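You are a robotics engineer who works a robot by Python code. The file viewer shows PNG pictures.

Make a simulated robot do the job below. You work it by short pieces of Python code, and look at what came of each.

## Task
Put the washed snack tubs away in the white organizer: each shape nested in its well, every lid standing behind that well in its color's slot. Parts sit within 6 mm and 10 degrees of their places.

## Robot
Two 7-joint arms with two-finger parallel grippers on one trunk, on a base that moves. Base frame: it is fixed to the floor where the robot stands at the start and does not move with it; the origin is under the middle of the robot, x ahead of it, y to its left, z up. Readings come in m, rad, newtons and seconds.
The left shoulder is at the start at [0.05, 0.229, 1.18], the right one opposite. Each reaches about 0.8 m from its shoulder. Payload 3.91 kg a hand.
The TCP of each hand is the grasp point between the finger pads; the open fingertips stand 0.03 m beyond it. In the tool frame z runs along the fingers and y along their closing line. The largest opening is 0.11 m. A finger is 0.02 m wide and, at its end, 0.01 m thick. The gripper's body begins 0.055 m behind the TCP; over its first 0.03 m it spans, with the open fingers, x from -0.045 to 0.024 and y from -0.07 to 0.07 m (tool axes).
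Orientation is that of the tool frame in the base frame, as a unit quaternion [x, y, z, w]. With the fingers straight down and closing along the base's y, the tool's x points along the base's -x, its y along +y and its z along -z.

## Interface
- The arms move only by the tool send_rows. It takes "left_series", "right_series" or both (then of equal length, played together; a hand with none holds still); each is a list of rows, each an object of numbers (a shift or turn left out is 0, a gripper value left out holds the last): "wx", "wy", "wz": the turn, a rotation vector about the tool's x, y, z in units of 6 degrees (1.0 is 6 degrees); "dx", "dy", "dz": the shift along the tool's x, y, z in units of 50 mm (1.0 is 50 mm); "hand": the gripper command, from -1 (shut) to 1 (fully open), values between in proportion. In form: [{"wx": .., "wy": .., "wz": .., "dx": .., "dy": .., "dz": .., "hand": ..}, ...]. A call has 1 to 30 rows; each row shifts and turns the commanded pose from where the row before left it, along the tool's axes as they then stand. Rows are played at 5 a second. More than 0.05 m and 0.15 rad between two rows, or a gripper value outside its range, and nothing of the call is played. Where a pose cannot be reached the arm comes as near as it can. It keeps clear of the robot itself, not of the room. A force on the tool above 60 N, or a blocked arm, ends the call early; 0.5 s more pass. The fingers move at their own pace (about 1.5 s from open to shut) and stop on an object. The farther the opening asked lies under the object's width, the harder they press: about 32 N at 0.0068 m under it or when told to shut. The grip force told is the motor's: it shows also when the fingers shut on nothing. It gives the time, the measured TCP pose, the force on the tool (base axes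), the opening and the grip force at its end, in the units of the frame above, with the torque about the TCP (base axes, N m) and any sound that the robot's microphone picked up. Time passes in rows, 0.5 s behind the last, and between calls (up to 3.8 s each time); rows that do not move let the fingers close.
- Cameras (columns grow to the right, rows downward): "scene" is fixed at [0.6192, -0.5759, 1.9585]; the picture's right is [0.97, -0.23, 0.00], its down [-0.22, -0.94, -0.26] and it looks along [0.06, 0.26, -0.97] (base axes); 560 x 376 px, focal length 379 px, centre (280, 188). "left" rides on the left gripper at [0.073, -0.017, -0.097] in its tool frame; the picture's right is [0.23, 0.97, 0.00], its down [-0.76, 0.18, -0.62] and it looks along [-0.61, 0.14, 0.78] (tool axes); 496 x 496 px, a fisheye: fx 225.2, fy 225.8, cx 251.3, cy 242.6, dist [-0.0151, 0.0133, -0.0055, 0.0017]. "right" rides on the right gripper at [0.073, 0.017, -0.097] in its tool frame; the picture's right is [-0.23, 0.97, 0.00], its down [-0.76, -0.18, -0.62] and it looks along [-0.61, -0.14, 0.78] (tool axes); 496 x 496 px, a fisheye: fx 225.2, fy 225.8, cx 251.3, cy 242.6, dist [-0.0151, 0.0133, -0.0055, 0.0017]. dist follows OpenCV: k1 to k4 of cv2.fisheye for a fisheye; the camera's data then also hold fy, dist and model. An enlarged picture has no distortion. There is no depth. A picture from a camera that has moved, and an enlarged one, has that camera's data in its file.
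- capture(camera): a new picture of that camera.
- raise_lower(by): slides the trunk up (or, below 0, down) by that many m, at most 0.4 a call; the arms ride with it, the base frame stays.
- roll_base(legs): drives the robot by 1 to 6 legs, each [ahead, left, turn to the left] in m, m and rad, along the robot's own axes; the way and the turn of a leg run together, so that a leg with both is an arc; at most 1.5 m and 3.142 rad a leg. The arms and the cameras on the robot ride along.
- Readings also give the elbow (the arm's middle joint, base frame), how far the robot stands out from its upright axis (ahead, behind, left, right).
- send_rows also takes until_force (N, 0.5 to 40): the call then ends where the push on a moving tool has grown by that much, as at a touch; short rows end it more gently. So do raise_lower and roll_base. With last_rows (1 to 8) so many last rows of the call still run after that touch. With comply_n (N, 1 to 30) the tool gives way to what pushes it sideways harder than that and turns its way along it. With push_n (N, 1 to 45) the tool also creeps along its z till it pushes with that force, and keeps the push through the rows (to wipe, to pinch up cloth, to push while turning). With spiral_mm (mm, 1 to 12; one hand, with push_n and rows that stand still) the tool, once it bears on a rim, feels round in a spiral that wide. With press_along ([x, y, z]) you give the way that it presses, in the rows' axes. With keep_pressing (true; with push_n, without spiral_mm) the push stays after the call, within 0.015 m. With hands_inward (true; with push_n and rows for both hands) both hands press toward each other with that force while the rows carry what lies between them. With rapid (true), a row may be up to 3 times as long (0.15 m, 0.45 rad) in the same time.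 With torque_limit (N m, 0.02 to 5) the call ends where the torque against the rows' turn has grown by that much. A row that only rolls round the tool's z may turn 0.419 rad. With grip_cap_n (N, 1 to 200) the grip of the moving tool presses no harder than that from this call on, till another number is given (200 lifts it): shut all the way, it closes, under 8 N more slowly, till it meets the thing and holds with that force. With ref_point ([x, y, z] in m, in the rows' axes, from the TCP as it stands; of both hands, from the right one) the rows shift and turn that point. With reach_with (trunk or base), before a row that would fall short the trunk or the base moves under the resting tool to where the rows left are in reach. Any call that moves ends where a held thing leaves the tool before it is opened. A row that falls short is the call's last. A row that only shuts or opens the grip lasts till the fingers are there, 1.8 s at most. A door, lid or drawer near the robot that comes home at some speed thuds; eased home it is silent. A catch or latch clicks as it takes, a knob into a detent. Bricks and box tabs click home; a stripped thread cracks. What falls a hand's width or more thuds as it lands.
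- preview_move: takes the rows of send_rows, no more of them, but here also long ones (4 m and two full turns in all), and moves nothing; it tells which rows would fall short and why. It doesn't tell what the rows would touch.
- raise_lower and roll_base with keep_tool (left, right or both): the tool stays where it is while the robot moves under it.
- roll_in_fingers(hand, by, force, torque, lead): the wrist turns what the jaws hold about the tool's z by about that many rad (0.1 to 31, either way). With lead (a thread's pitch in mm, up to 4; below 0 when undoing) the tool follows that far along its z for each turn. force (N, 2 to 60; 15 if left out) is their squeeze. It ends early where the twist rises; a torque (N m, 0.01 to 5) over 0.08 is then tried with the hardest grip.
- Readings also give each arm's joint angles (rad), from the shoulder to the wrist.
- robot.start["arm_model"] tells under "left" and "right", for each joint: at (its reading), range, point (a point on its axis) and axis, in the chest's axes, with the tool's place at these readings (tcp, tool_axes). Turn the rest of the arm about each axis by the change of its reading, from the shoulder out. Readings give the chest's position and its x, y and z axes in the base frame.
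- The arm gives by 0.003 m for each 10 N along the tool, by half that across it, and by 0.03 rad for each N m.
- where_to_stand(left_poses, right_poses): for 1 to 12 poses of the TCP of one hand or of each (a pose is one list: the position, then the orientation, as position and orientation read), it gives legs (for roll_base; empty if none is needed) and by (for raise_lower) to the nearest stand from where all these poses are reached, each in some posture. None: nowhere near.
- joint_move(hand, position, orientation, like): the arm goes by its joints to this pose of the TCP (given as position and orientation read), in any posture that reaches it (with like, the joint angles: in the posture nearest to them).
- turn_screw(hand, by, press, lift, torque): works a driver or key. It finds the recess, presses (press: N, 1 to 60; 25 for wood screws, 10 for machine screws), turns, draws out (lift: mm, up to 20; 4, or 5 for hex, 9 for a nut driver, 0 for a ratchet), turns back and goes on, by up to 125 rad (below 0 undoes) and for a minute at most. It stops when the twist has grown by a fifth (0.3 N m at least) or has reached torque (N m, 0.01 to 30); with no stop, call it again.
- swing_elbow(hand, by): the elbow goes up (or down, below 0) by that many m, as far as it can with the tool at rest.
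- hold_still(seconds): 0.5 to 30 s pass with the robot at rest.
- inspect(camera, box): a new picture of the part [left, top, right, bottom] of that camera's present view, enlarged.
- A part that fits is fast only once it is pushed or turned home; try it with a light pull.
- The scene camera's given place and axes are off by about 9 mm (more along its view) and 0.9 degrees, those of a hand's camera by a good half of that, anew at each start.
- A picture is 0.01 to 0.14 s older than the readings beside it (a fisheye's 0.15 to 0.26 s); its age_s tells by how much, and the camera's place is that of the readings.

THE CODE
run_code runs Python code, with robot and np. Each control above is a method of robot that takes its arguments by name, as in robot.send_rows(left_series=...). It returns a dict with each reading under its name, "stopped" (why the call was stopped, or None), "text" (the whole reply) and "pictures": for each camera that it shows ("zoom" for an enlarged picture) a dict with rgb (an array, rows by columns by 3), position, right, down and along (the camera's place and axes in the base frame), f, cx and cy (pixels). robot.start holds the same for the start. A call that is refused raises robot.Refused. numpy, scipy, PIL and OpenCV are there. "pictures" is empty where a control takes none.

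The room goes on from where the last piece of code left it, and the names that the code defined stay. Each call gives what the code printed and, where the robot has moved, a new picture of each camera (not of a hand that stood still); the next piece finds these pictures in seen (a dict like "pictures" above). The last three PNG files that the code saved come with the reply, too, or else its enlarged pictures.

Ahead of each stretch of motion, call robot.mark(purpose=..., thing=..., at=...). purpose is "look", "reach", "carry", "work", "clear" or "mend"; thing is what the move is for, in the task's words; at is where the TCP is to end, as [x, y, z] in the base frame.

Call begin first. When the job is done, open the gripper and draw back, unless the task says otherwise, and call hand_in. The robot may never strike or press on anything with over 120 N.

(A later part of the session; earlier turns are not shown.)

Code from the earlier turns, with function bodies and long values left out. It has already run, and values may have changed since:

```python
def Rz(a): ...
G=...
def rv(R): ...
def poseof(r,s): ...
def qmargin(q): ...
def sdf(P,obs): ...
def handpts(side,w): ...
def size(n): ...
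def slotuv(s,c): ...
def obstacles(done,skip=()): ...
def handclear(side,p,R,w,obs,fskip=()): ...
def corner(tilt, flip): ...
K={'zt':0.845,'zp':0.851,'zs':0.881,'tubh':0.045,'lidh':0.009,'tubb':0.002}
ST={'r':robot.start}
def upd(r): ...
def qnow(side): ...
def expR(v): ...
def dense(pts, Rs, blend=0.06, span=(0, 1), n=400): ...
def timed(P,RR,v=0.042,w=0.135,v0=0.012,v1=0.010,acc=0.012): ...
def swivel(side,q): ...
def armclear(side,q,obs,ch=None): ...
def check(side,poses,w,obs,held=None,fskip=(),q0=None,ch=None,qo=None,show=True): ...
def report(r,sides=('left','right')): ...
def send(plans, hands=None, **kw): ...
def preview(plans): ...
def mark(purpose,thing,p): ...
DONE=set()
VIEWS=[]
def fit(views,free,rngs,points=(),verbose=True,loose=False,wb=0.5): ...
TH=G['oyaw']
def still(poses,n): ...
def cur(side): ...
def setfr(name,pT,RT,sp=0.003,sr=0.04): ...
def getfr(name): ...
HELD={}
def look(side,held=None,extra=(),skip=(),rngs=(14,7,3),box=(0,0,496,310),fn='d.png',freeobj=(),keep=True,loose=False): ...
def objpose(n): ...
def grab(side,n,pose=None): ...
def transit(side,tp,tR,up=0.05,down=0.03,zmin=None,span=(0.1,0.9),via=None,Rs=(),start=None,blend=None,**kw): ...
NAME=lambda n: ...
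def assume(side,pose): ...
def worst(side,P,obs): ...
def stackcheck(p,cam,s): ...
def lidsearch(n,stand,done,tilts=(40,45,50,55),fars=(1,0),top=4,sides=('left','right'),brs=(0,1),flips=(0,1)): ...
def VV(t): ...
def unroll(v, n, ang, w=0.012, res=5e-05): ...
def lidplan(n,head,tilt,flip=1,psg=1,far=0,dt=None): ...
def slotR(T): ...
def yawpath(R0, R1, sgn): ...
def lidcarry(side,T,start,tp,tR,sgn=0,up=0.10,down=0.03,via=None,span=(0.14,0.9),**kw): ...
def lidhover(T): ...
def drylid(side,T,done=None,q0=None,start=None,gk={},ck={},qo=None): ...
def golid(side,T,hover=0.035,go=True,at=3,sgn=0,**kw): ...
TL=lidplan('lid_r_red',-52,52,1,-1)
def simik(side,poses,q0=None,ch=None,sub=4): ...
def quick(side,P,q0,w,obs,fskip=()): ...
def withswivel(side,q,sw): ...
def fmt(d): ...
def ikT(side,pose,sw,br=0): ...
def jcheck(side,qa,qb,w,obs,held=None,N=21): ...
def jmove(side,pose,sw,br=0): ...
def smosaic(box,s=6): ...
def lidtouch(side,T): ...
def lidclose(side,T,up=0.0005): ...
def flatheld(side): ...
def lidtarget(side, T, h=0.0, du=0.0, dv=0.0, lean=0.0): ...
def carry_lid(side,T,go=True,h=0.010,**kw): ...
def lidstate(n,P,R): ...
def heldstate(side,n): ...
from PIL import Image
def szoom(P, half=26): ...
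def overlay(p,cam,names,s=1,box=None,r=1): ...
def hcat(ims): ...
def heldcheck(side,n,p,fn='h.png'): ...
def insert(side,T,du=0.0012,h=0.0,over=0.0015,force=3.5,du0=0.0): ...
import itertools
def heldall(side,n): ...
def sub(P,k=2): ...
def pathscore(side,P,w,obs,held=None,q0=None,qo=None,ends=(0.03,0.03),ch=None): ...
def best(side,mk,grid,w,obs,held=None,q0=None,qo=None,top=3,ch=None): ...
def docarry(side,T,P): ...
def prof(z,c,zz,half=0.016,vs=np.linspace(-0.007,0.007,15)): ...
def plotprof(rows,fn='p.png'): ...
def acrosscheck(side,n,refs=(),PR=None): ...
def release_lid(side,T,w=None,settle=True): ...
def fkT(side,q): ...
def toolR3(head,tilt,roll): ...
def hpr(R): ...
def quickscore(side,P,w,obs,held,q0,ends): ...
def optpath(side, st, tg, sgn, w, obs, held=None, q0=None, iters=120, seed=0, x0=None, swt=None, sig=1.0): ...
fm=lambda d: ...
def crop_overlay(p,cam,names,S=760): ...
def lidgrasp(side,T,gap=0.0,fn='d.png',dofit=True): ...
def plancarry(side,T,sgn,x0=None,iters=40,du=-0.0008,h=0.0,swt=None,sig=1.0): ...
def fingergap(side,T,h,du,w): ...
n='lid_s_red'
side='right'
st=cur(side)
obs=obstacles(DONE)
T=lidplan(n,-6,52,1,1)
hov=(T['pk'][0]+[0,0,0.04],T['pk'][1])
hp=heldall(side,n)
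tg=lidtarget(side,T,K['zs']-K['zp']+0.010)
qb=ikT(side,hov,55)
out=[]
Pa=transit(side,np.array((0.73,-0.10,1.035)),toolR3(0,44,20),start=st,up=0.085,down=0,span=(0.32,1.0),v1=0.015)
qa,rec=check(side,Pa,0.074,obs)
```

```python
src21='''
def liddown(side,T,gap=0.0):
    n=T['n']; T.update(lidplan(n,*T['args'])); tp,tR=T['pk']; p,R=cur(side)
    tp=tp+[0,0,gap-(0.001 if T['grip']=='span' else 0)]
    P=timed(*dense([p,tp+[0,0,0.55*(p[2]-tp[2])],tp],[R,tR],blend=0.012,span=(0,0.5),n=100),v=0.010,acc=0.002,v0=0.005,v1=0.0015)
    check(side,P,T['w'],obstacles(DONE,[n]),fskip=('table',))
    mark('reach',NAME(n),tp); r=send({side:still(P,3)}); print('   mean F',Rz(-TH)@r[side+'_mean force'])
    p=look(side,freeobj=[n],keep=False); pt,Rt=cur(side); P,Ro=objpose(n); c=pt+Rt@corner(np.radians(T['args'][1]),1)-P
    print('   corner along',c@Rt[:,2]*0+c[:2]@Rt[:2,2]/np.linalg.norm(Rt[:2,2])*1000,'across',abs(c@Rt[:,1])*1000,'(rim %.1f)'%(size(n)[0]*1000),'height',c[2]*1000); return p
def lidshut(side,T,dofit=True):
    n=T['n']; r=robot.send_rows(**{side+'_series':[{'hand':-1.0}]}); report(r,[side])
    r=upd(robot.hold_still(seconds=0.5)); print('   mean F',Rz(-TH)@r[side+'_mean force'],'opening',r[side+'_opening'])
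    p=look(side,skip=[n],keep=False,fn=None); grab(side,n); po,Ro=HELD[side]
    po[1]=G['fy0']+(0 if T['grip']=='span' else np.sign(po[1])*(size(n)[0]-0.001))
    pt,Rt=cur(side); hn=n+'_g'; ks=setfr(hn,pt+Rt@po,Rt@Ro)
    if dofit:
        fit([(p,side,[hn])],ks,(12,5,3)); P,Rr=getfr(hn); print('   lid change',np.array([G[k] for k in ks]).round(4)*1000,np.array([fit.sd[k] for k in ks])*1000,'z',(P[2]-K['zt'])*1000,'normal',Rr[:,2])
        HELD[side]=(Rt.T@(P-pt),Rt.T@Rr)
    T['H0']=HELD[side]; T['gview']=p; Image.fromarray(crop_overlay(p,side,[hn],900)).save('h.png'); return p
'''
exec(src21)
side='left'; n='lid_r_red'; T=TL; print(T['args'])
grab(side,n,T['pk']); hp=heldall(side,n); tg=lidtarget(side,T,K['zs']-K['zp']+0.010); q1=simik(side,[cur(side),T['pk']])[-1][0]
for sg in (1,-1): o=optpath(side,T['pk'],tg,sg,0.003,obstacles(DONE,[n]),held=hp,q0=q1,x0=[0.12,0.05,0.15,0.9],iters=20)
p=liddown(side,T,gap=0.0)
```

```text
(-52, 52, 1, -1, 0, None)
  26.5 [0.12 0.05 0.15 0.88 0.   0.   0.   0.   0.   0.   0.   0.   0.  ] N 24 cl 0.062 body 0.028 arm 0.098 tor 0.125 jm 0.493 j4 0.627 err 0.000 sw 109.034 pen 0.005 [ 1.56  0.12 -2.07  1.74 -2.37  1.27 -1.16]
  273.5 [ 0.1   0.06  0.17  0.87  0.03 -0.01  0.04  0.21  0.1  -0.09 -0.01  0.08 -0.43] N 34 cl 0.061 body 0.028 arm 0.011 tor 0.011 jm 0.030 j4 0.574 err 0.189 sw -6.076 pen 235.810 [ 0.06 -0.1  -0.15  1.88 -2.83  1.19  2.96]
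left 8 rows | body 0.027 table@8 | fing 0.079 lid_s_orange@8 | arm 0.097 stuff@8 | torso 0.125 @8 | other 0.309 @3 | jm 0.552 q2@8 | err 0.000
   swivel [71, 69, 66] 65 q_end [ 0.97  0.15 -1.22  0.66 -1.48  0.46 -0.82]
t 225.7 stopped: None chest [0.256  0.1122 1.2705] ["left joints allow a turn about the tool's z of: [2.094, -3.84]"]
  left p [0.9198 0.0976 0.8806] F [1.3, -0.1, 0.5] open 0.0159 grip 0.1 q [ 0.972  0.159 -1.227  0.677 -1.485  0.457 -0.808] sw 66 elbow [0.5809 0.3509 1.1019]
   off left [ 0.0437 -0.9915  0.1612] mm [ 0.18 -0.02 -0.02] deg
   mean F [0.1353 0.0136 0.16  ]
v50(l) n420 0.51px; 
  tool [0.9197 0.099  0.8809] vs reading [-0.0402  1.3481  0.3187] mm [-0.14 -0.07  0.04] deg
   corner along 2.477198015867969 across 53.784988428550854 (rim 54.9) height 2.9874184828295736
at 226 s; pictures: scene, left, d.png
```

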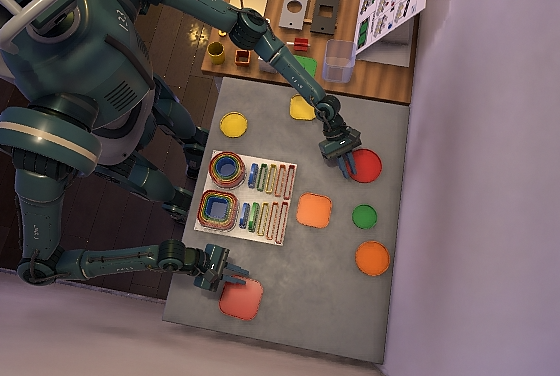

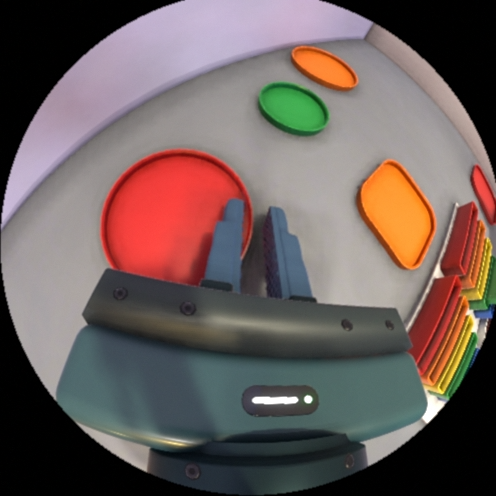

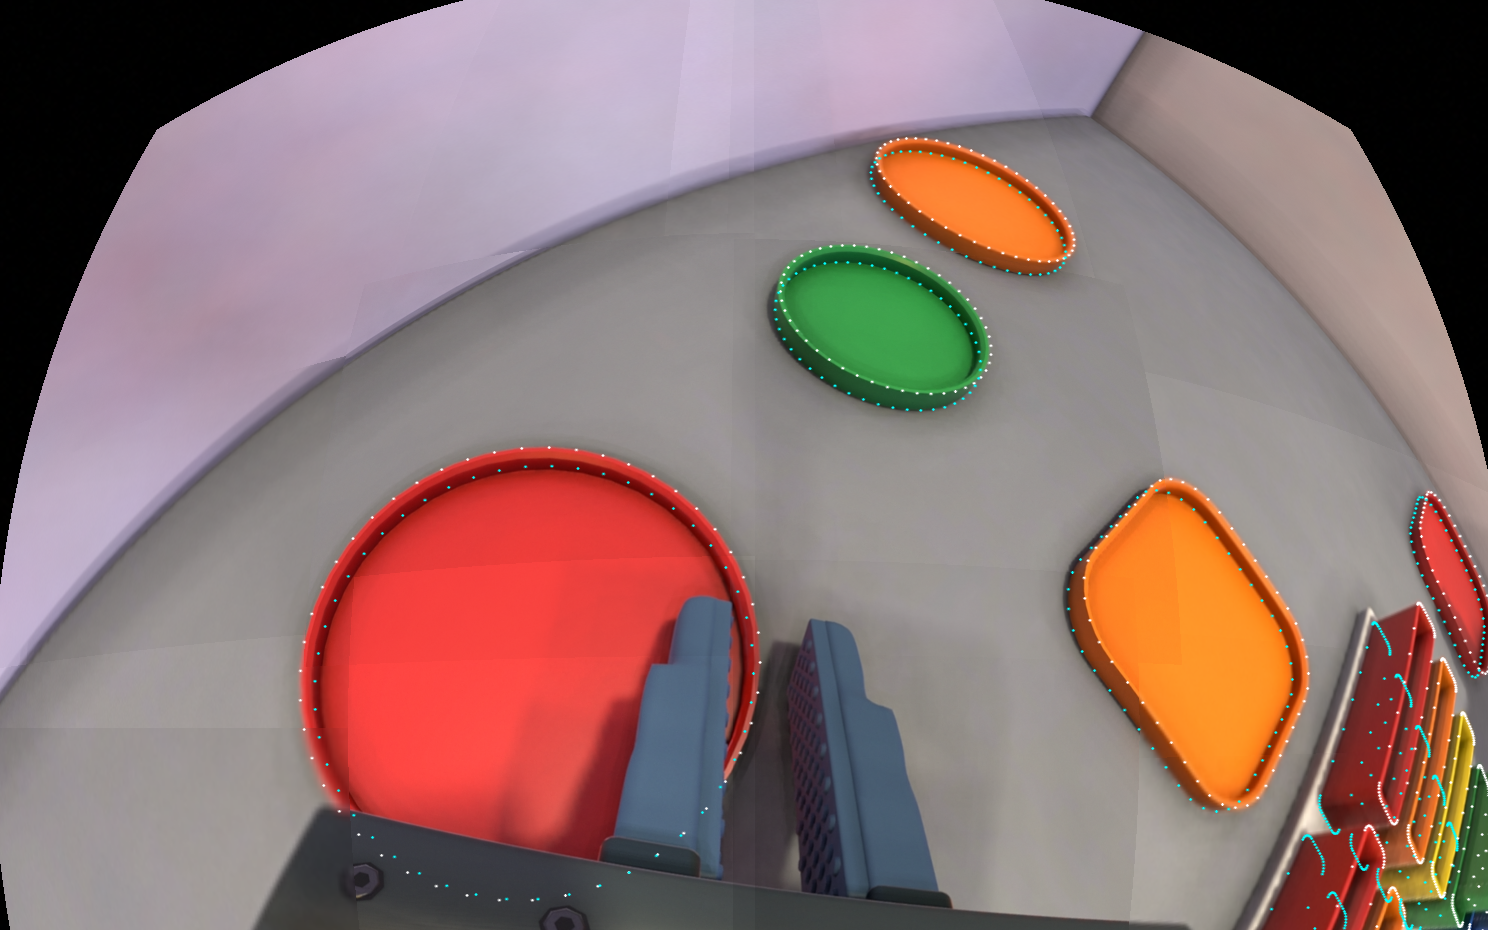

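```python
src22='''
def lidshut(side,T,dofit=True,dz=0.0):
    n=T['n']; pt,Rt=cur(side)
    r=send({side:[(pt,Rt)]+[(pt+[0,0,dz],Rt)]*(2 if dz else 1)},{side:{(1 if dz else 0):0.0}})
    r=upd(robot.hold_still(seconds=0.5)); print('   mean F',Rz(-TH)@r[side+'_mean force'],'opening',r[side+'_opening'])
    p=look(side,skip=[n],keep=False,fn=None); grab(side,n); po,Ro=HELD[side]
    po[1]=G['fy0']+(0 if T['grip']=='span' else np.sign(po[1])*(size(n)[0]-0.001))
    pt,Rt=cur(side); hn=n+'_g'; ks=setfr(hn,pt+Rt@po,Rt@Ro)
    if dofit:
        fit([(p,side,[hn])],ks,(12,5,3)); P,Rr=getfr(hn); print('   lid change',np.array([G[k] for k in ks]).round(4)*1000,np.array([fit.sd[k] for k in ks])*1000,'z',(P[2]-K['zt'])*1000,'normal',Rr[:,2])
        HELD[side]=(Rt.T@(P-pt),Rt.T@Rr)
    print('   corner height',((pt+Rt@corner(np.radians(T['args'][1]),1))[2]-K['zt'])*1000)
    T['H0']=HELD[side]; T['gview']=p; Image.fromarray(crop_overlay(p,side,[hn],900)).save('h.png'); return p
'''
exec(src22)
p=lidshut(side,T,dz=-0.0007)
```

```text
t 226.4 stopped: None chest [0.2559 0.1122 1.2705] ["left joints allow a turn about the tool's z of: [2.094, -3.84]"]
  left p [0.9186 0.0986 0.8799] F [0.3, -0.1, -0.6] open 0.0016 grip 32.3 q [ 0.97   0.155 -1.225  0.672 -1.482  0.457 -0.815] sw 65 elbow [0.58   0.3509 1.0944]
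   off left [-1.1482 -0.3293 -0.3187] mm [ 0.14  0.07 -0.04] deg
   mean F [0.457  0.2032 0.76  ] opening 0.0016
v50(l) n365 0.52px; 
  tool [0.9199 0.0987 0.8796] vs reading [ 1.3185  0.176  -0.2859] mm [-0.13  0.07  0.02] deg
v50(l) n62 0.15px; 
   lid change [ 4.  -5.9 -0.7 -4.4 -7.9] [0.2142 0.162  0.2201 8.3056 9.2399] z -0.6578000526630268 normal [-0.0079  0.0044  1.    ]
   corner height 1.6890502000506125
at 227 s; pictures: scene, left, h.png
```

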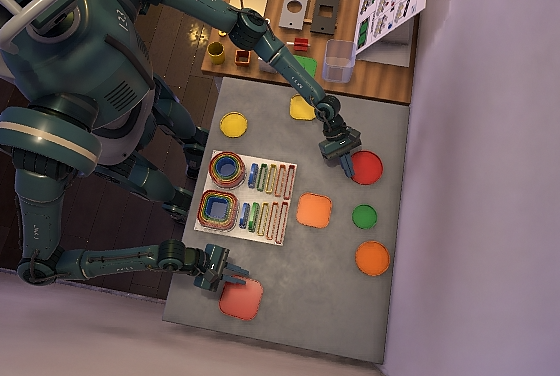

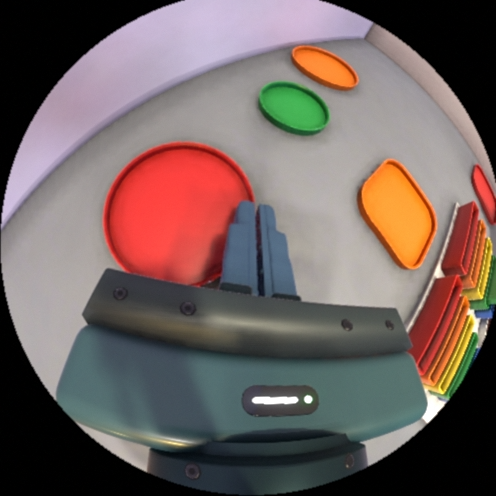

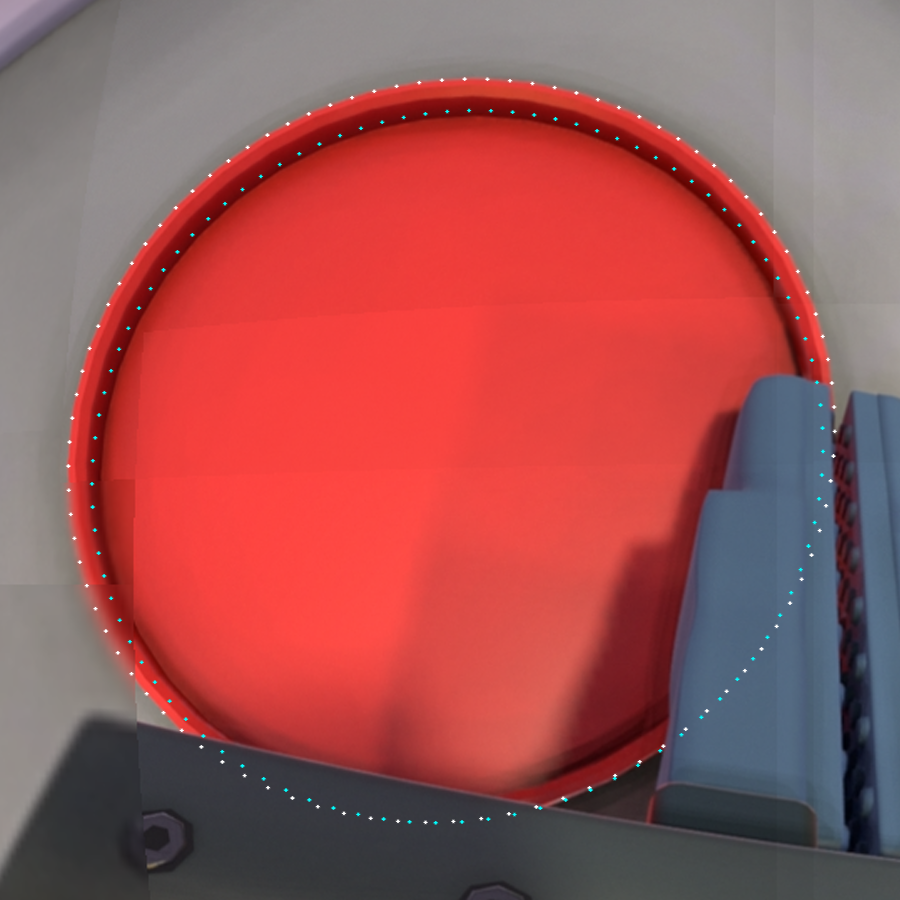

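```python
pt,Rt=cur(side); mark('carry',NAME(n),lidtarget(side,T)[0])
P=timed(*dense([pt,pt+[0,0,0.01],pt+[0,0,0.022]],[Rt,Rt],n=50),v=0.012,acc=0.004,v0=0.004,v1=0.008)
r=send({side:still(P,3)}); print(r['left_mean force'],r['left_moment'])
p=look(side,held=n,keep=False,fn=None)
pt,Rt=cur(side); po,Ro=HELD[side]; setfr(n+'_h',pt+Rt@po,Rt@Ro); Image.fromarray(crop_overlay(p,side,[n+'_h'],900)).save('h.png')
```

```text
t 228.4 stopped: None chest [0.256  0.1122 1.2705] ["left joints allow a turn about the tool's z of: [2.269, -3.665]"]
  left p [0.9189 0.0981 0.9016] F [0.6, 0.9, 0.0] open 0.0015 grip 32.4 q [ 1.005  0.211 -1.281  0.784 -1.55   0.457 -0.66 ] sw 69 elbow [0.5816 0.3686 1.1115]
   off left [-1.0324 -0.598  -0.0141] mm [ 0.09 -0.01  0.12] deg
[-0.18, 0.13, -0.41] [0.0, 0.0, 0.02]
v50(l) n396 0.50px; 
  tool [0.9198 0.0988 0.9007] vs reading [ 0.915   0.6778 -0.9169] mm [-0.18  0.1  -0.16] deg
v50(l) n60 0.13px; 
  held: change [-0.1561  0.1828 -1.0439] mm [-0.52  0.73  0.  ] deg; sd [ 0.3  0.2  0.2  8.4 11.1] 
  at [0.9745 0.1149 0.8707] normal [0.0065 0.015  0.9999] xaxis [ 1.     -0.0007 -0.0065]
at 228 s; pictures: scene, left, h.png
```

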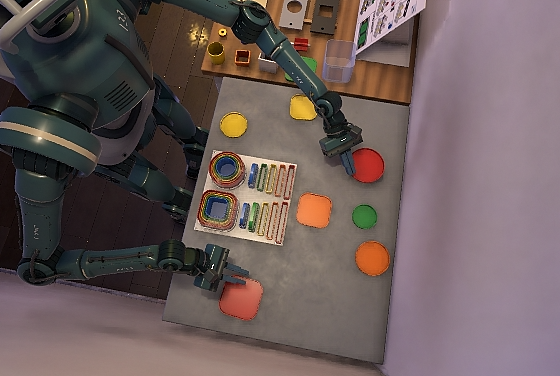

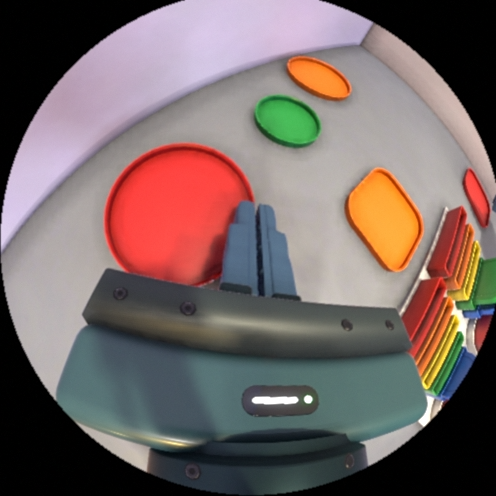

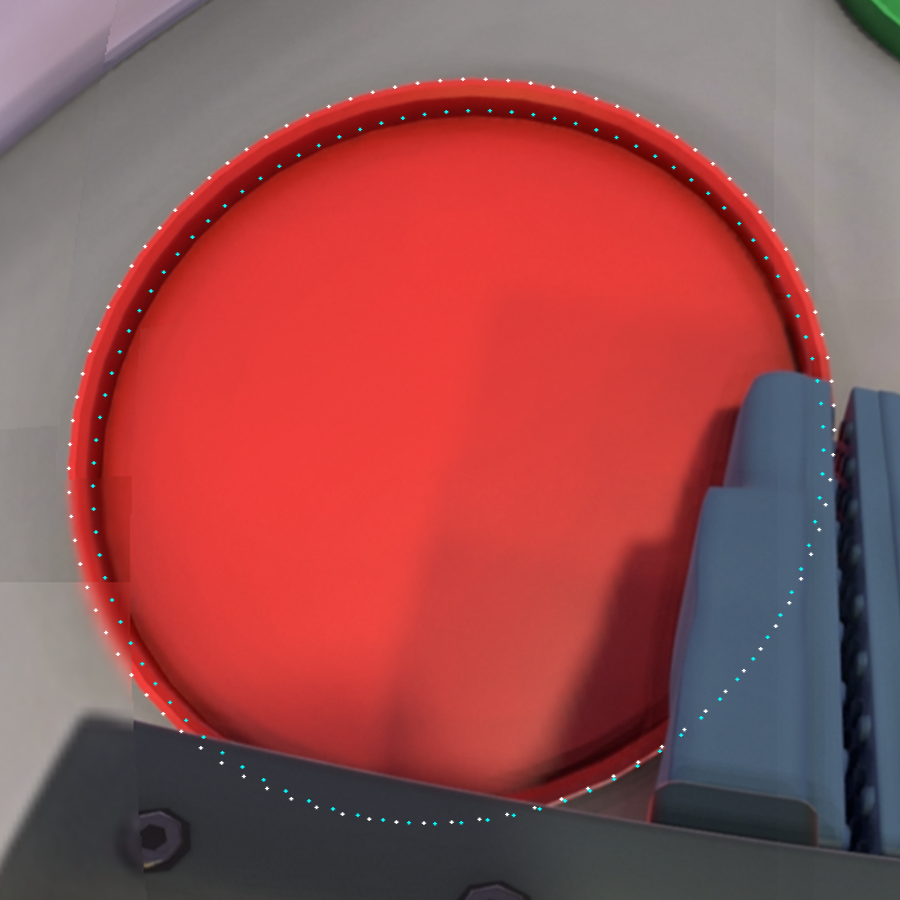

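```python
H1=HELD[side]; HELD[side]=T['H0']
o=plancarry(side,T,1,x0=[0.07,0.04,0.08,0.9],iters=30)
if o[1]['pen']<3: r=docarry(side,T,o[2]); z=acrosscheck(side,n,refs=('r_orange',))
```

```text
24.4 [ 0.06  0.02  0.05  0.87  0.   -0.    0.    0.08  0.    0.    0.    0.    0.  ] N 23 cl 0.044 body 0.048 arm 0.103 tor 0.134 jm 0.497 j4 0.749 err 0.000 sw 109.849 pen 0.003 [ 1.58  0.12 -2.07  1.75 -2.36  1.28 -1.15]
left 24 rows | body 0.030 tub_r_blue@24 | fing 0.019 slot_r_orange@24 | arm 0.103 stuff@0 | torso 0.134 @0 | other 0.204 @24 | jm 0.433 q5@24 | err 0.000
   held 20 28 40 49 59 67 72 75 75 75 74 74 73 70 68 66 63 61 55 44 33 25 18 10 -6
   swivel [69, 73, 80, 86, 92, 98, 105, 110, 109] 109 q_end [ 1.5   0.09 -2.12  1.69 -2.43  1.24 -1.12]
  preview: every row is in reach
t 233.7 stopped: None chest [0.256  0.1122 1.2705] ["left joints allow a turn about the tool's z of: [2.269, -4.712]"]
  left p [0.7299 0.0739 0.9715] F [-0.2, -1.6, 0.1] open 0.0011 grip 31.8 q [ 1.573  0.122 -2.059  1.756 -2.363  1.286 -1.15 ] sw 109 elbow [0.6317 0.3413 1.2634]
   off left [-0.3533 -1.7323 -0.2159] mm [-0.12 -0.05  0.38] deg
v50(l) n360 0.17px; 
  tool [0.7308 0.0751 0.9727] vs reading [0.9347 1.2    1.2495] mm [-0.06  0.04 -0.1 ] deg
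lid_r_red: centre du 0.0 dv -0.5 dz 38.7 mm | lean -0.0 yaw 0.3 deg | foot du 0.1
lid_r_red: centre du 0.0 dv -0.5 dz 38.7 mm | lean -0.0 yaw 0.3 deg | foot du 0.1
at 234 s; pictures: scene, left, h.png, p.png
```

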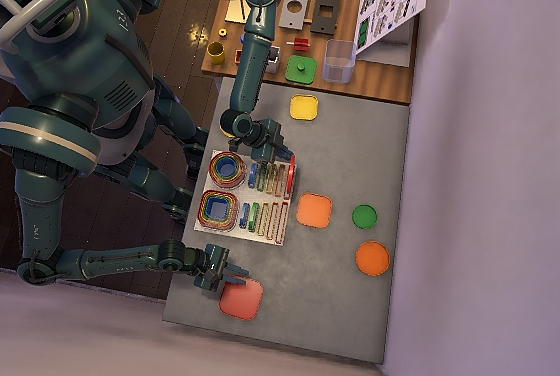

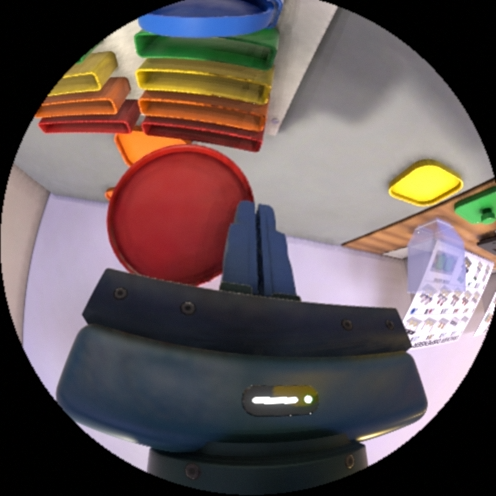

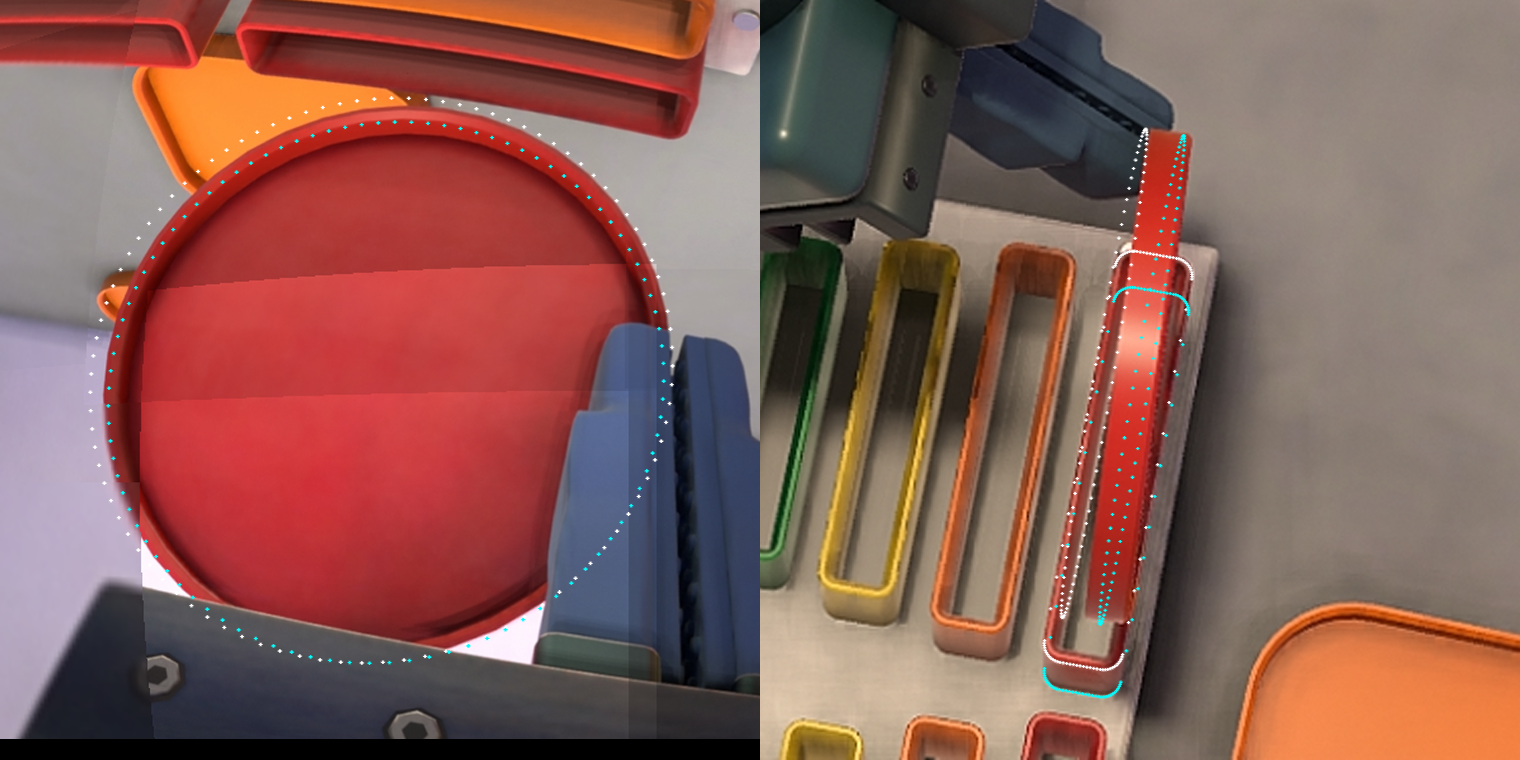

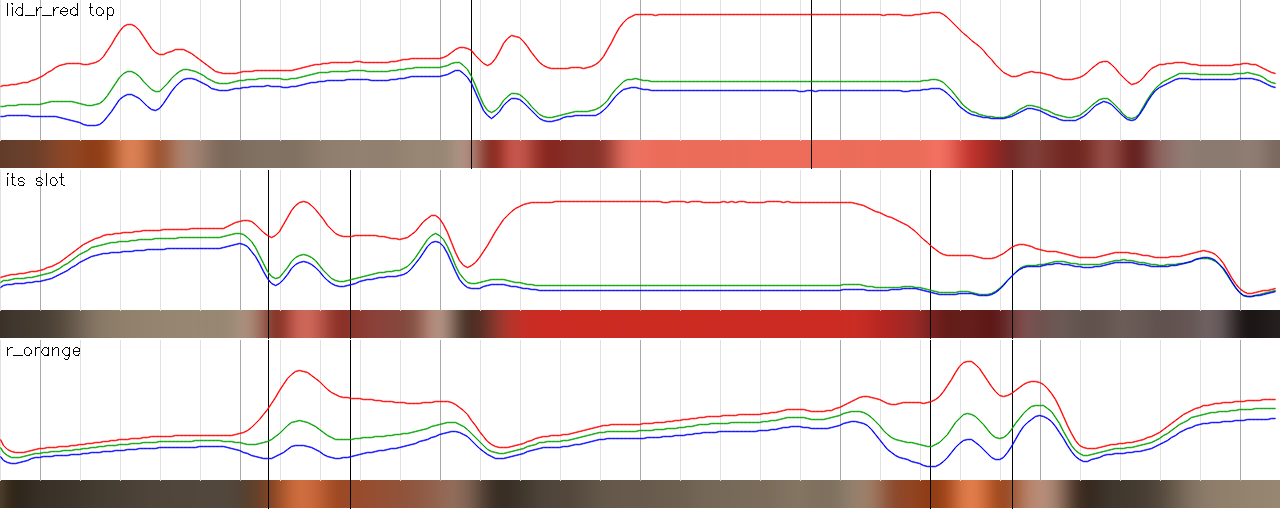

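```python
src23='''
def refit_held(side,n,p=None,rngs=(20,10,5,3),scene=True):
    p=p or VIEWS[-1][0]; pt,Rt=cur(side); po,Ro=HELD[side]; hn=n+'_f'; ks=setfr(hn,pt+Rt@po,Rt@Ro,sp=0.004,sr=0.06)
    fit([(p,side,[hn])],ks,rngs,loose=True); P,R=getfr(hn); print('hand only',np.array([fit.sd[k] for k in ks]).round(4)*1000); lidstate(n,P,R)
    if scene:
        z=szoom(P,30); z['view']='z'
        fit([(p,side,[hn]),(z,'scene',[hn])],ks,(4,3),loose=True); P,R=getfr(hn); print('both',np.array([fit.sd[k] for k in ks]).round(4)*1000); lidstate(n,P,R)
    HELD[side]=(Rt.T@(P-pt),Rt.T@R)
'''
exec(src23)
p=T['view']; refit_held(side,n,p); heldcheck(side,n,p); z=acrosscheck(side,n,refs=('r_orange',))
```

```text
v50(l) n62 0.19px; 
hand only [0.2 0.2 0.2 8.4 8.6]
lid_r_red: centre du 3.9 dv -0.6 dz 37.8 mm | lean 0.2 yaw 2.8 deg | foot du 3.7
v50(l) n64 0.31px; z(s) n58 0.52px; 
both [0.1 0.1 0.1 3.5 2.6]
lid_r_red: centre du 3.8 dv -0.5 dz 37.6 mm | lean -0.5 yaw 2.6 deg | foot du 4.2
lid_r_red: centre du 3.8 dv -0.5 dz 37.6 mm | lean -0.5 yaw 2.6 deg | foot du 4.2
lid_r_red: centre du 3.8 dv -0.5 dz 37.6 mm | lean -0.5 yaw 2.6 deg | foot du 4.2
at 234 s; pictures: h.png, p.png
```

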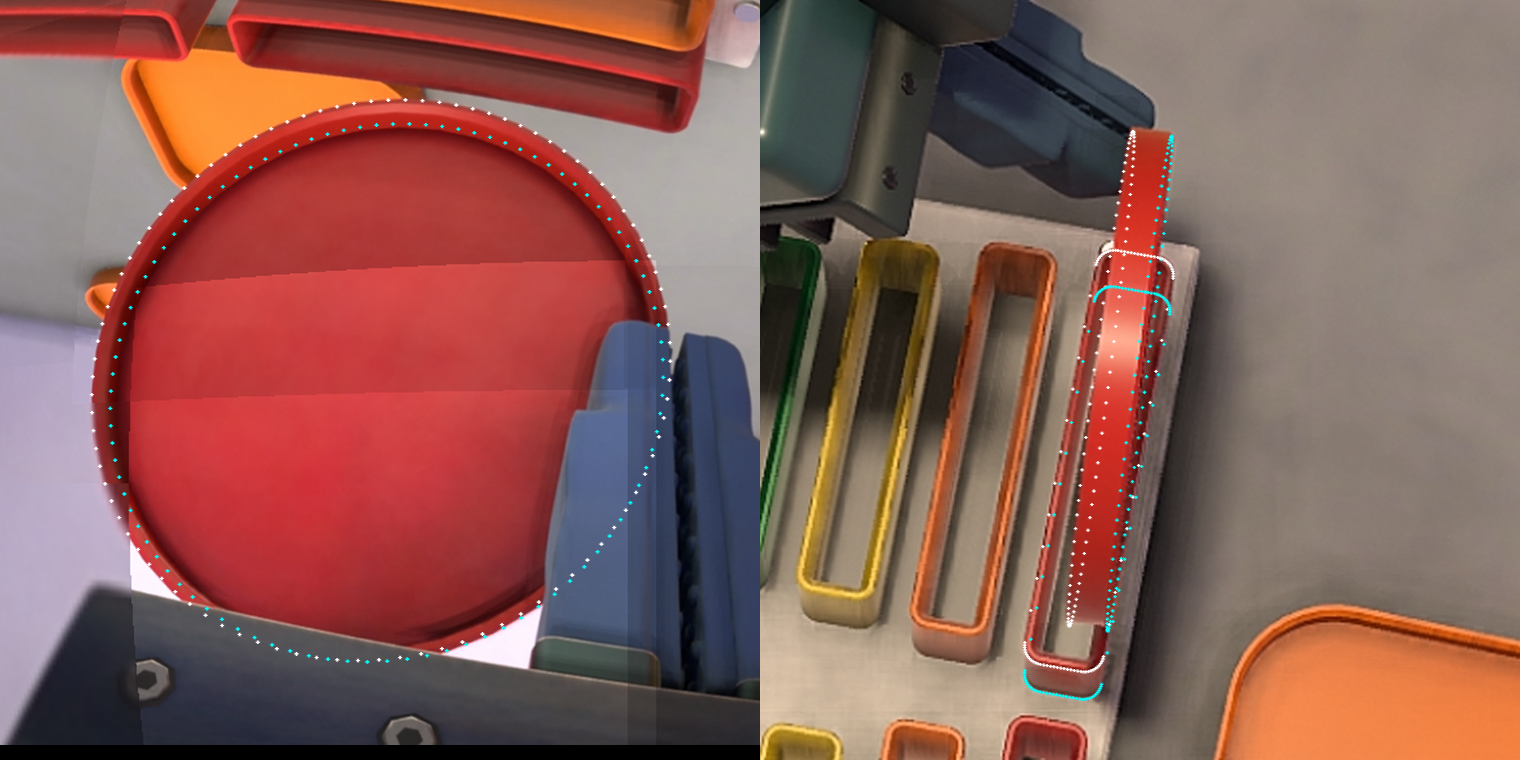

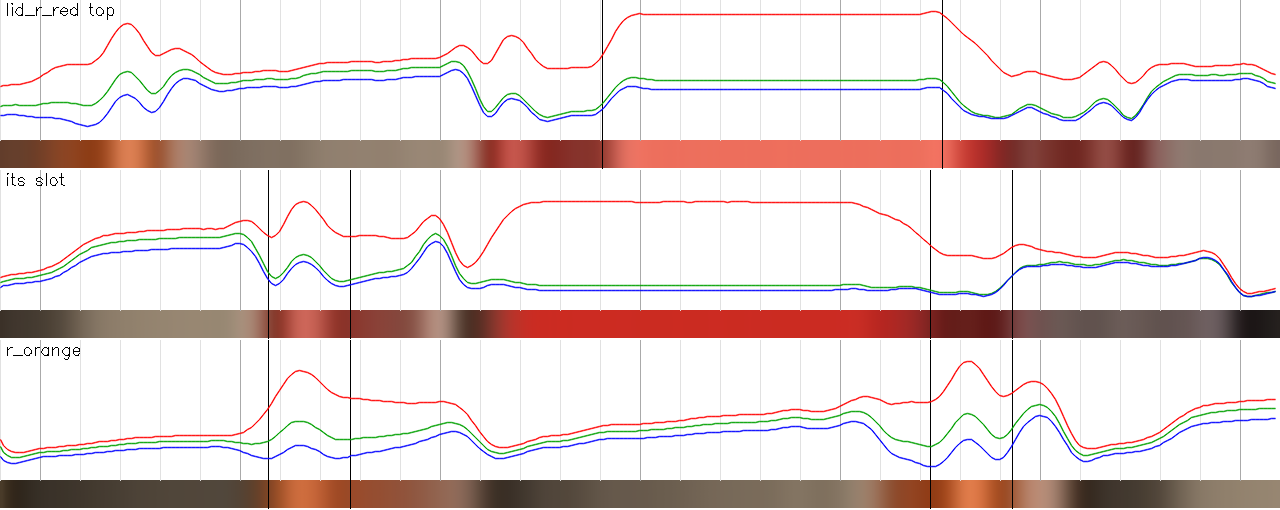

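```python
src16='''
def insert(side,T,du=-0.0008,h=0.0,over=0.0,force=4.5,du0=None,dv=0.0):
    du0=du if du0 is None else du0
    p,R=cur(side); pr=Rz(-TH)@poseof(ST['r'],side)[0]; off=p-pr; D=K['zs']-K['zp']
    a,tR=lidtarget(side,T,D+0.005,du0,dv); b,_=lidtarget(side,T,D-0.008,du0,dv); c,_=lidtarget(side,T,h+0.003,du,dv); e,_=lidtarget(side,T,h,du,dv)
    pts=[p]+[x for x in (a,b) if x[2]<p[2]-0.001 and x[2]>c[2]+0.001]+[c]; L=np.linalg.norm(np.diff(pts,axis=0),axis=1)
    P=timed(*dense(pts,[R,tR],blend=0.003,span=(0,min(1,(L[0]+0.002)/L.sum())),n=100),v=0.0045,w=0.02,v0=0.004,v1=0.003,acc=0.003)
    k=int(np.ceil((0.003+over)/0.0015)); P+=[(c+[0,0,-(0.003+over)*(i+1)/k],tR) for i in range(k)]
    mark('carry',NAME(T['n']),e)
    r=send({side:P},until_force=force); pn,Rn=cur(side); assume(side,(pn+off,tR)); heldstate(side,T['n']); return r
'''
exec(src16)
r=insert(side,T,du=-0.0007,h=0.0005,force=4.0)
print(Rz(-TH)@r['left_wrist_force'],Rz(-TH)@r['left_moment'])
```

```text
t 236.3 stopped: None chest [0.256  0.1122 1.2705] ["left joints allow a turn about the tool's z of: [2.269, -4.712]"]
  left p [0.7287 0.0766 0.9366] F [0.7, -0.1, -0.3] open 0.0011 grip 32.1 q [ 1.51   0.113 -2.112  1.71  -2.431  1.222 -1.159] sw 110 elbow [0.6308 0.3388 1.2396]
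   off left [-0.2283 -0.078   0.4946] mm [ 0.31  0.1  -0.1 ] deg
lid_r_red: centre du 0.0 dv 1.1 dz 2.2 mm | lean -0.0 yaw 0.0 deg | foot du 0.0
[ 0.684   0.1794 -0.3   ] [0.0199 0.0301 0.    ]
at 236 s; pictures: scene, left
```

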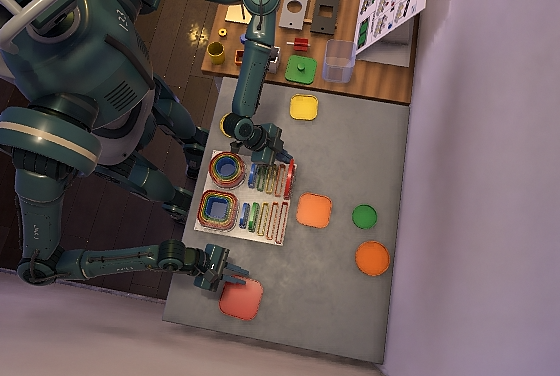

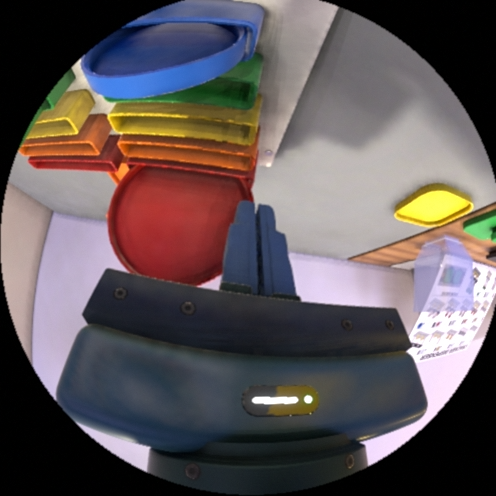

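```python
p=look(side,skip=[n],keep=False,fn=None); heldstate(side,n)
PR=release_lid(side,T,0.018)
pt,Rt=cur(side); r=upd(robot.hold_still(seconds=0.5)); assume(side,(pt,Rt)); print(r['left_mean force'])
z=acrosscheck(side,n,refs=('r_orange',),PR=PR)
z=szoom(np.r_[slotuv('r','red'),0.91],28); Image.fromarray(overlay(z,'scene',[n+'_p'],s=2)).save('h.png')
```

```text
v51(l) n224 0.20px; 
  tool [0.7291 0.077  0.9379] vs reading [0.352  0.3058 1.2807] mm [-0.04 -0.07 -0.01] deg
lid_r_red: centre du -0.7 dv 0.3 dz 2.0 mm | lean 0.0 yaw -0.1 deg | foot du -0.7
t 237.1 stopped: None chest [0.256  0.1122 1.2705] ["left joints allow a turn about the tool's z of: [2.269, -4.712]"]
  left p [0.7286 0.0765 0.9365] F [-0.3, 0.4, -0.5] open 0.0182 grip 0.1 q [ 1.51   0.113 -2.112  1.71  -2.431  1.222 -1.159] sw 110 elbow [0.6308 0.3388 1.2396]
[0.19, 0.41, 0.01]
lid_r_red: centre du -0.7 dv 0.3 dz 0.0 mm | lean 0.0 yaw -0.1 deg | foot du -0.7
at 238 s; pictures: scene, left, p.png, h.png
```

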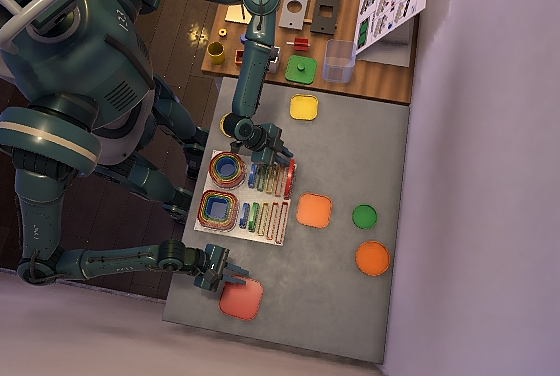

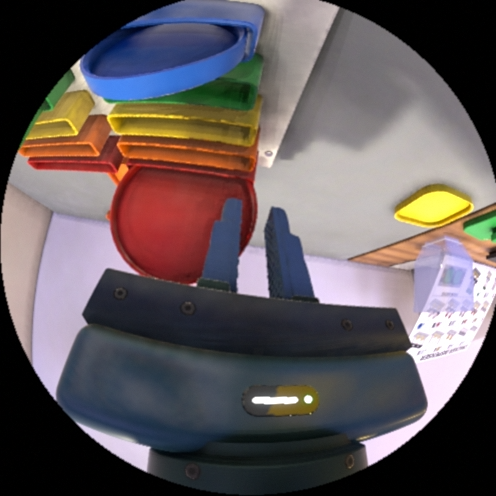

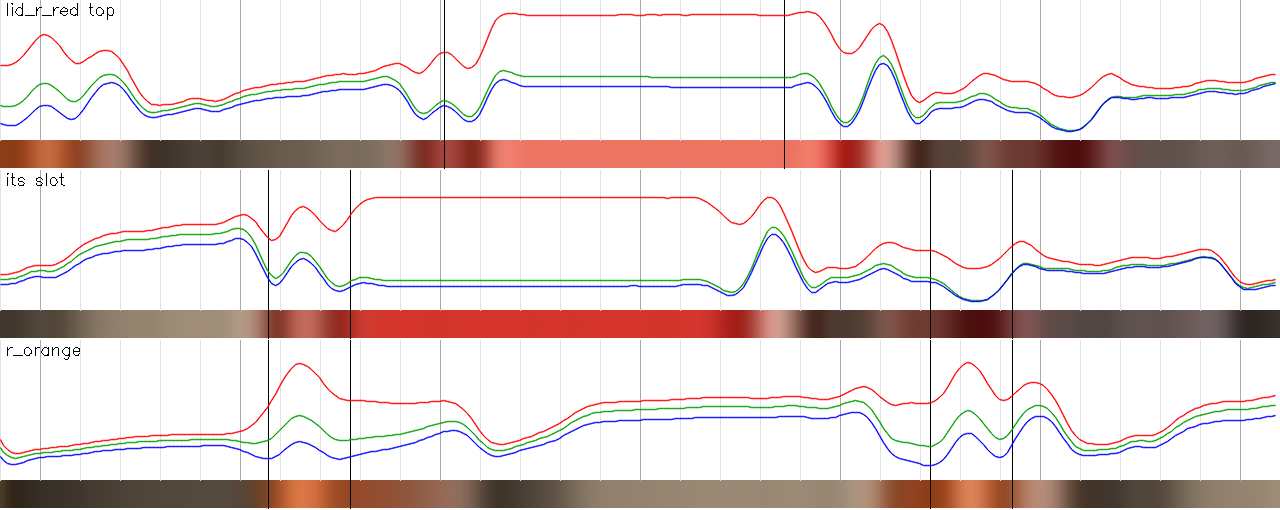

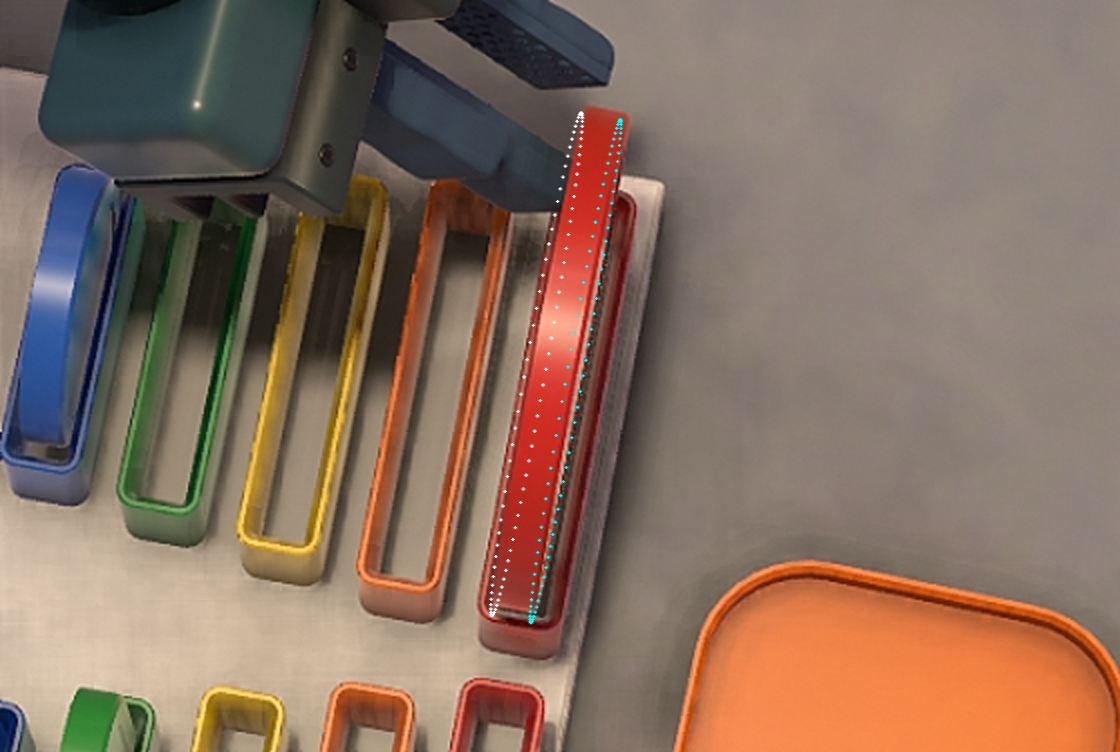

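```python
src24='''
def optpath(side,st,tg,sgn,w,obs,held=None,q0=None,iters=120,seed=0,x0=None,swt=None,sig=1.0,pre=None,uplo=0.03):
    rng=np.random.default_rng(seed); R1,R2=yawpath(st[1],tg[1],sgn)
    obs=[o for o in obs if o[0] not in ('poles','sheet')] if side=='right' else obs
    def mk(x):
        s=st[0] if pre is None else st[0]+pre
        a=s+[0,0,x[0]]; b=tg[0]+[0,0,x[1]]; Rs=[expR(x[7:10])@R1,expR(x[10:13])@R2]
        pts=[st[0]]+([] if pre is None else [s])+[a,(a+b)/2+x[4:7],b,tg[0]]
        return timed(*dense(pts,[st[1],*Rs,tg[1]],blend=([] if pre is None else [0.006])+[0.05,0.15,0.05],span=(x[2],x[3])),v=0.04,acc=0.009,v0=0.008 if pre is None else 0.002,v1=0.007,w=0.14)
    def f(x):
        P=mk(x); k=0 if pre is None else next(i for i,y in enumerate(P) if np.linalg.norm(y[0]-st[0])>np.linalg.norm(pre)+0.002)
        s=quickscore(side,P,w,obs,held,q0,k)
        return s['N']+s['pen']+(0 if swt is None else 0.15*max(0,abs(s['sw']-swt[0])-swt[1]))+8*np.linalg.norm(x[4:7])+1.5*np.linalg.norm(x[7:])+15*(x[0]+x[1]),s,P
    x=np.array([0.09,0.05,0.15,0.88]+[0]*9,float)
    if x0 is not None: x[:len(x0)]=x0
    sd=np.array([0.015,0.015,0.05,0.05,0.025,0.025,0.015]+[0.15]*6)*sig; lo=np.array([uplo,0.02,0.04,0.6]+[-0.2]*3+[-1]*6); hi=np.array([0.2,0.14,0.4,0.97]+[0.2]*3+[1]*6)
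    bs=f(x)
    for i in range(iters):
        y=np.clip(x+sd*rng.normal(size=13)*(rng.random(13)<0.4)*(1 if i<iters*0.6 else 0.5),lo,hi); c=f(y)
        if c[0]<bs[0]: x,bs=y,c
    print('  %.1f'%bs[0],x.round(2),' '.join('%s %.3f'%(k,v) if k!='N' else 'N %d'%v for k,v in bs[1].items() if k!='q'),bs[1]['q'].round(2))
    return x,bs[1],bs[2]
def quickscore(side,P,w,obs,held,q0,k0=0):
    qs=simik(side,P,q0,sub=2); cl=cb=arm=tor=jm=1; err=0; j4=1; k0=k0 or 0
    for i,((p,R),(q,e)) in enumerate(zip(P,qs)):
        f,b=handpts(side,w if np.isscalar(w) else (w[0] if i<=w[2] else max(w[0],w[1]))); f=f[::2]; X=f if held is None else np.vstack([f,held[::2]])
        a=armclear(side,q,obs); arm=min(arm,a[0]); tor=min(tor,a[2]); m=qmargin(q); j4=min(j4,m[3]); m[3]=1; jm=min(jm,m.min()); err=max(err,e)
        cb=min(cb,(sdf(b[:,:3]@R.T+p,obs)-b[:,3:]).min())
        if i<k0 or any(np.linalg.norm((p-e[0])[:2])<0.002 and np.linalg.norm(rv(R.T@e[1]))<0.02 and p[2]-e[0][2]<0.12 for e in (P[0],P[-1])): continue
        d=sdf(X@R.T+p,obs).min(); e=min(np.linalg.norm(p-x[0])+0.1*np.linalg.norm(rv(R.T@x[1])) for x in (P[0],P[-1]))
        cl=min(cl,d/min(1,max(0.25,e/(0.06 if not k0 else 0.12))))
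    s=dict(N=len(P)-1,cl=cl,body=cb,arm=arm,tor=tor,jm=jm,j4=j4,err=err,sw=swivel(side,qs[-1][0]),q=qs[-1][0])
    s['pen']=max(0,0.024-cl)*2000+max(0,0.02-cb)*1000+max(0,0.035-arm)*1000+max(0,0.02-tor)*300+max(0,0.16-jm)*150+max(0,0.1-j4)*100+err*1000
    return s
'''
exec(src24)
n='lid_r_yellow'; st=cur(side); obs=obstacles(DONE); OO={}
for hd in (-180,-160,-135,-110):
    T=lidplan(n,hd,55,dt=0.001); print('==',hd,handclear(side,*T['pk'],T['w'],obstacles(DONE,[n]),('table',)),handclear(side,*T['pl'],0.086,obstacles(DONE,[n])))
    o1=optpath(side,st,(T['pk'][0]+[0,0,0.035],T['pk'][1]),0,(0.018,T['w'],7),obs,x0=[0.05,0.03,0.25,0.9,0,0.03,0.02],pre=np.array([-0.018,0,0.006]),iters=30,uplo=0.02)
    q1=simik(side,[o1[2][-1],T['pk']],q0=o1[1]['q'])[-1][0]
    grab(side,n,T['pk']); hp=heldall(side,n); tg=lidtarget(side,T,K['zs']-K['zp']+0.010)
    o2=optpath(side,T['pk'],tg,0,0.085,obstacles(DONE,[n]),held=hp,q0=q1,x0=[0.12,0.07,0.15,0.8],iters=30); OO[hd]=(T,o1,o2)
```

```text
== -180 (np.float64(0.02123432105496159), 'table', np.float64(0.03009504306034359), 'plate') (np.float64(0.01915419867215564), 'tub_r_blue', np.float64(0.005051964873488574), 'slot_r_yellow')
  19.3 [0.04 0.02 0.22 0.9  0.   0.03 0.02 0.08 0.   0.   0.   0.   0.  ] N 18 cl 0.040 body 0.036 arm 0.073 tor 0.143 jm 0.377 j4 0.599 err 0.000 sw 97.621 pen 0.002 [ 1.22  0.37 -1.87  1.36 -0.98  1.6  -2.19]
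  20.7 [ 0.11  0.06  0.12  0.8   0.   -0.    0.    0.08  0.    0.    0.    0.    0.  ] N 18 cl 0.026 body 0.021 arm 0.062 tor 0.120 jm 0.318 j4 0.521 err 0.000 sw 111.701 pen 0.002 [ 1.58 -0.08 -2.1   1.7  -2.25  1.3  -1.04]
== -160 (np.float64(0.02123432105496159), 'table', np.float64(0.03510020211321463), 'plate') (np.float64(0.019154198672155752), 'tub_r_blue', np.float64(0.005051964873488622), 'slot_r_yellow')
  20.3 [0.04 0.02 0.26 0.87 0.   0.03 0.01 0.07 0.   0.   0.   0.   0.  ] N 19 cl 0.035 body 0.036 arm 0.101 tor 0.143 jm 0.431 j4 0.575 err 0.000 sw 95.675 pen 0.002 [ 1.17  0.56 -1.8   1.49 -0.94  1.4  -2.01]
  21.1 [ 0.11  0.06  0.05  0.78 -0.   -0.03  0.01 -0.1   0.07  0.04 -0.01 -0.14  0.  ] N 18 cl 0.026 body 0.021 arm 0.078 tor 0.112 jm 0.326 j4 0.435 err 0.000 sw 110.417 pen 0.002 [ 1.56 -0.08 -2.08  1.7  -2.26  1.31 -1.05]
== -135 (np.float64(0.02123432105496159), 'table', np.float64(0.043921505288700674), 'plate') (np.float64(0.01915419867215564), 'tub_r_blue', np.float64(0.005051964873488571), 'slot_r_yellow')
  20.3 [ 0.04  0.02  0.22  0.92 -0.    0.03  0.02  0.08  0.    0.    0.    0.   -0.01] N 19 cl 0.049 body 0.036 arm 0.066 tor 0.143 jm 0.431 j4 0.565 err 0.000 sw 94.835 pen 0.001 [ 1.07  0.8  -1.72  1.7  -0.94  1.09 -1.79]
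  21.8 [ 0.09  0.07  0.12  0.8  -0.01 -0.   -0.   -0.01  0.02  0.06 -0.02  0.    0.14] N 19 cl 0.028 body 0.021 arm 0.041 tor 0.119 jm 0.315 j4 0.441 err 0.000 sw 112.083 pen 0.002 [ 1.58 -0.09 -2.1   1.7  -2.24  1.29 -1.04]
== -110 (np.float64(0.010170150309595664), 'stuff', np.float64(0.06233817999344898), 'plate') (np.float64(0.019154198672155752), 'tub_r_blue', np.float64(0.005051964873488606), 'slot_r_yellow')
  22.3 [0.04 0.02 0.26 0.87 0.   0.03 0.01 0.07 0.   0.   0.   0.   0.  ] N 21 cl 0.049 body 0.036 arm 0.045 tor 0.143 jm 0.431 j4 0.521 err 0.000 sw 96.359 pen 0.003 [ 0.95  1.   -1.68  1.92 -1.02  0.69 -1.55]
  53.2 [ 0.11  0.05  0.12  0.77  0.   -0.    0.    0.08  0.    0.    0.    0.    0.  ] N 21 cl 0.025 body 0.010 arm 0.015 tor 0.108 jm 0.342 j4 0.315 err 0.000 sw 107.727 pen 29.631 [ 1.53 -0.06 -2.05  1.7  -2.28  1.34 -1.08]
at 238 s; pictures: none, as the robot has not moved
```

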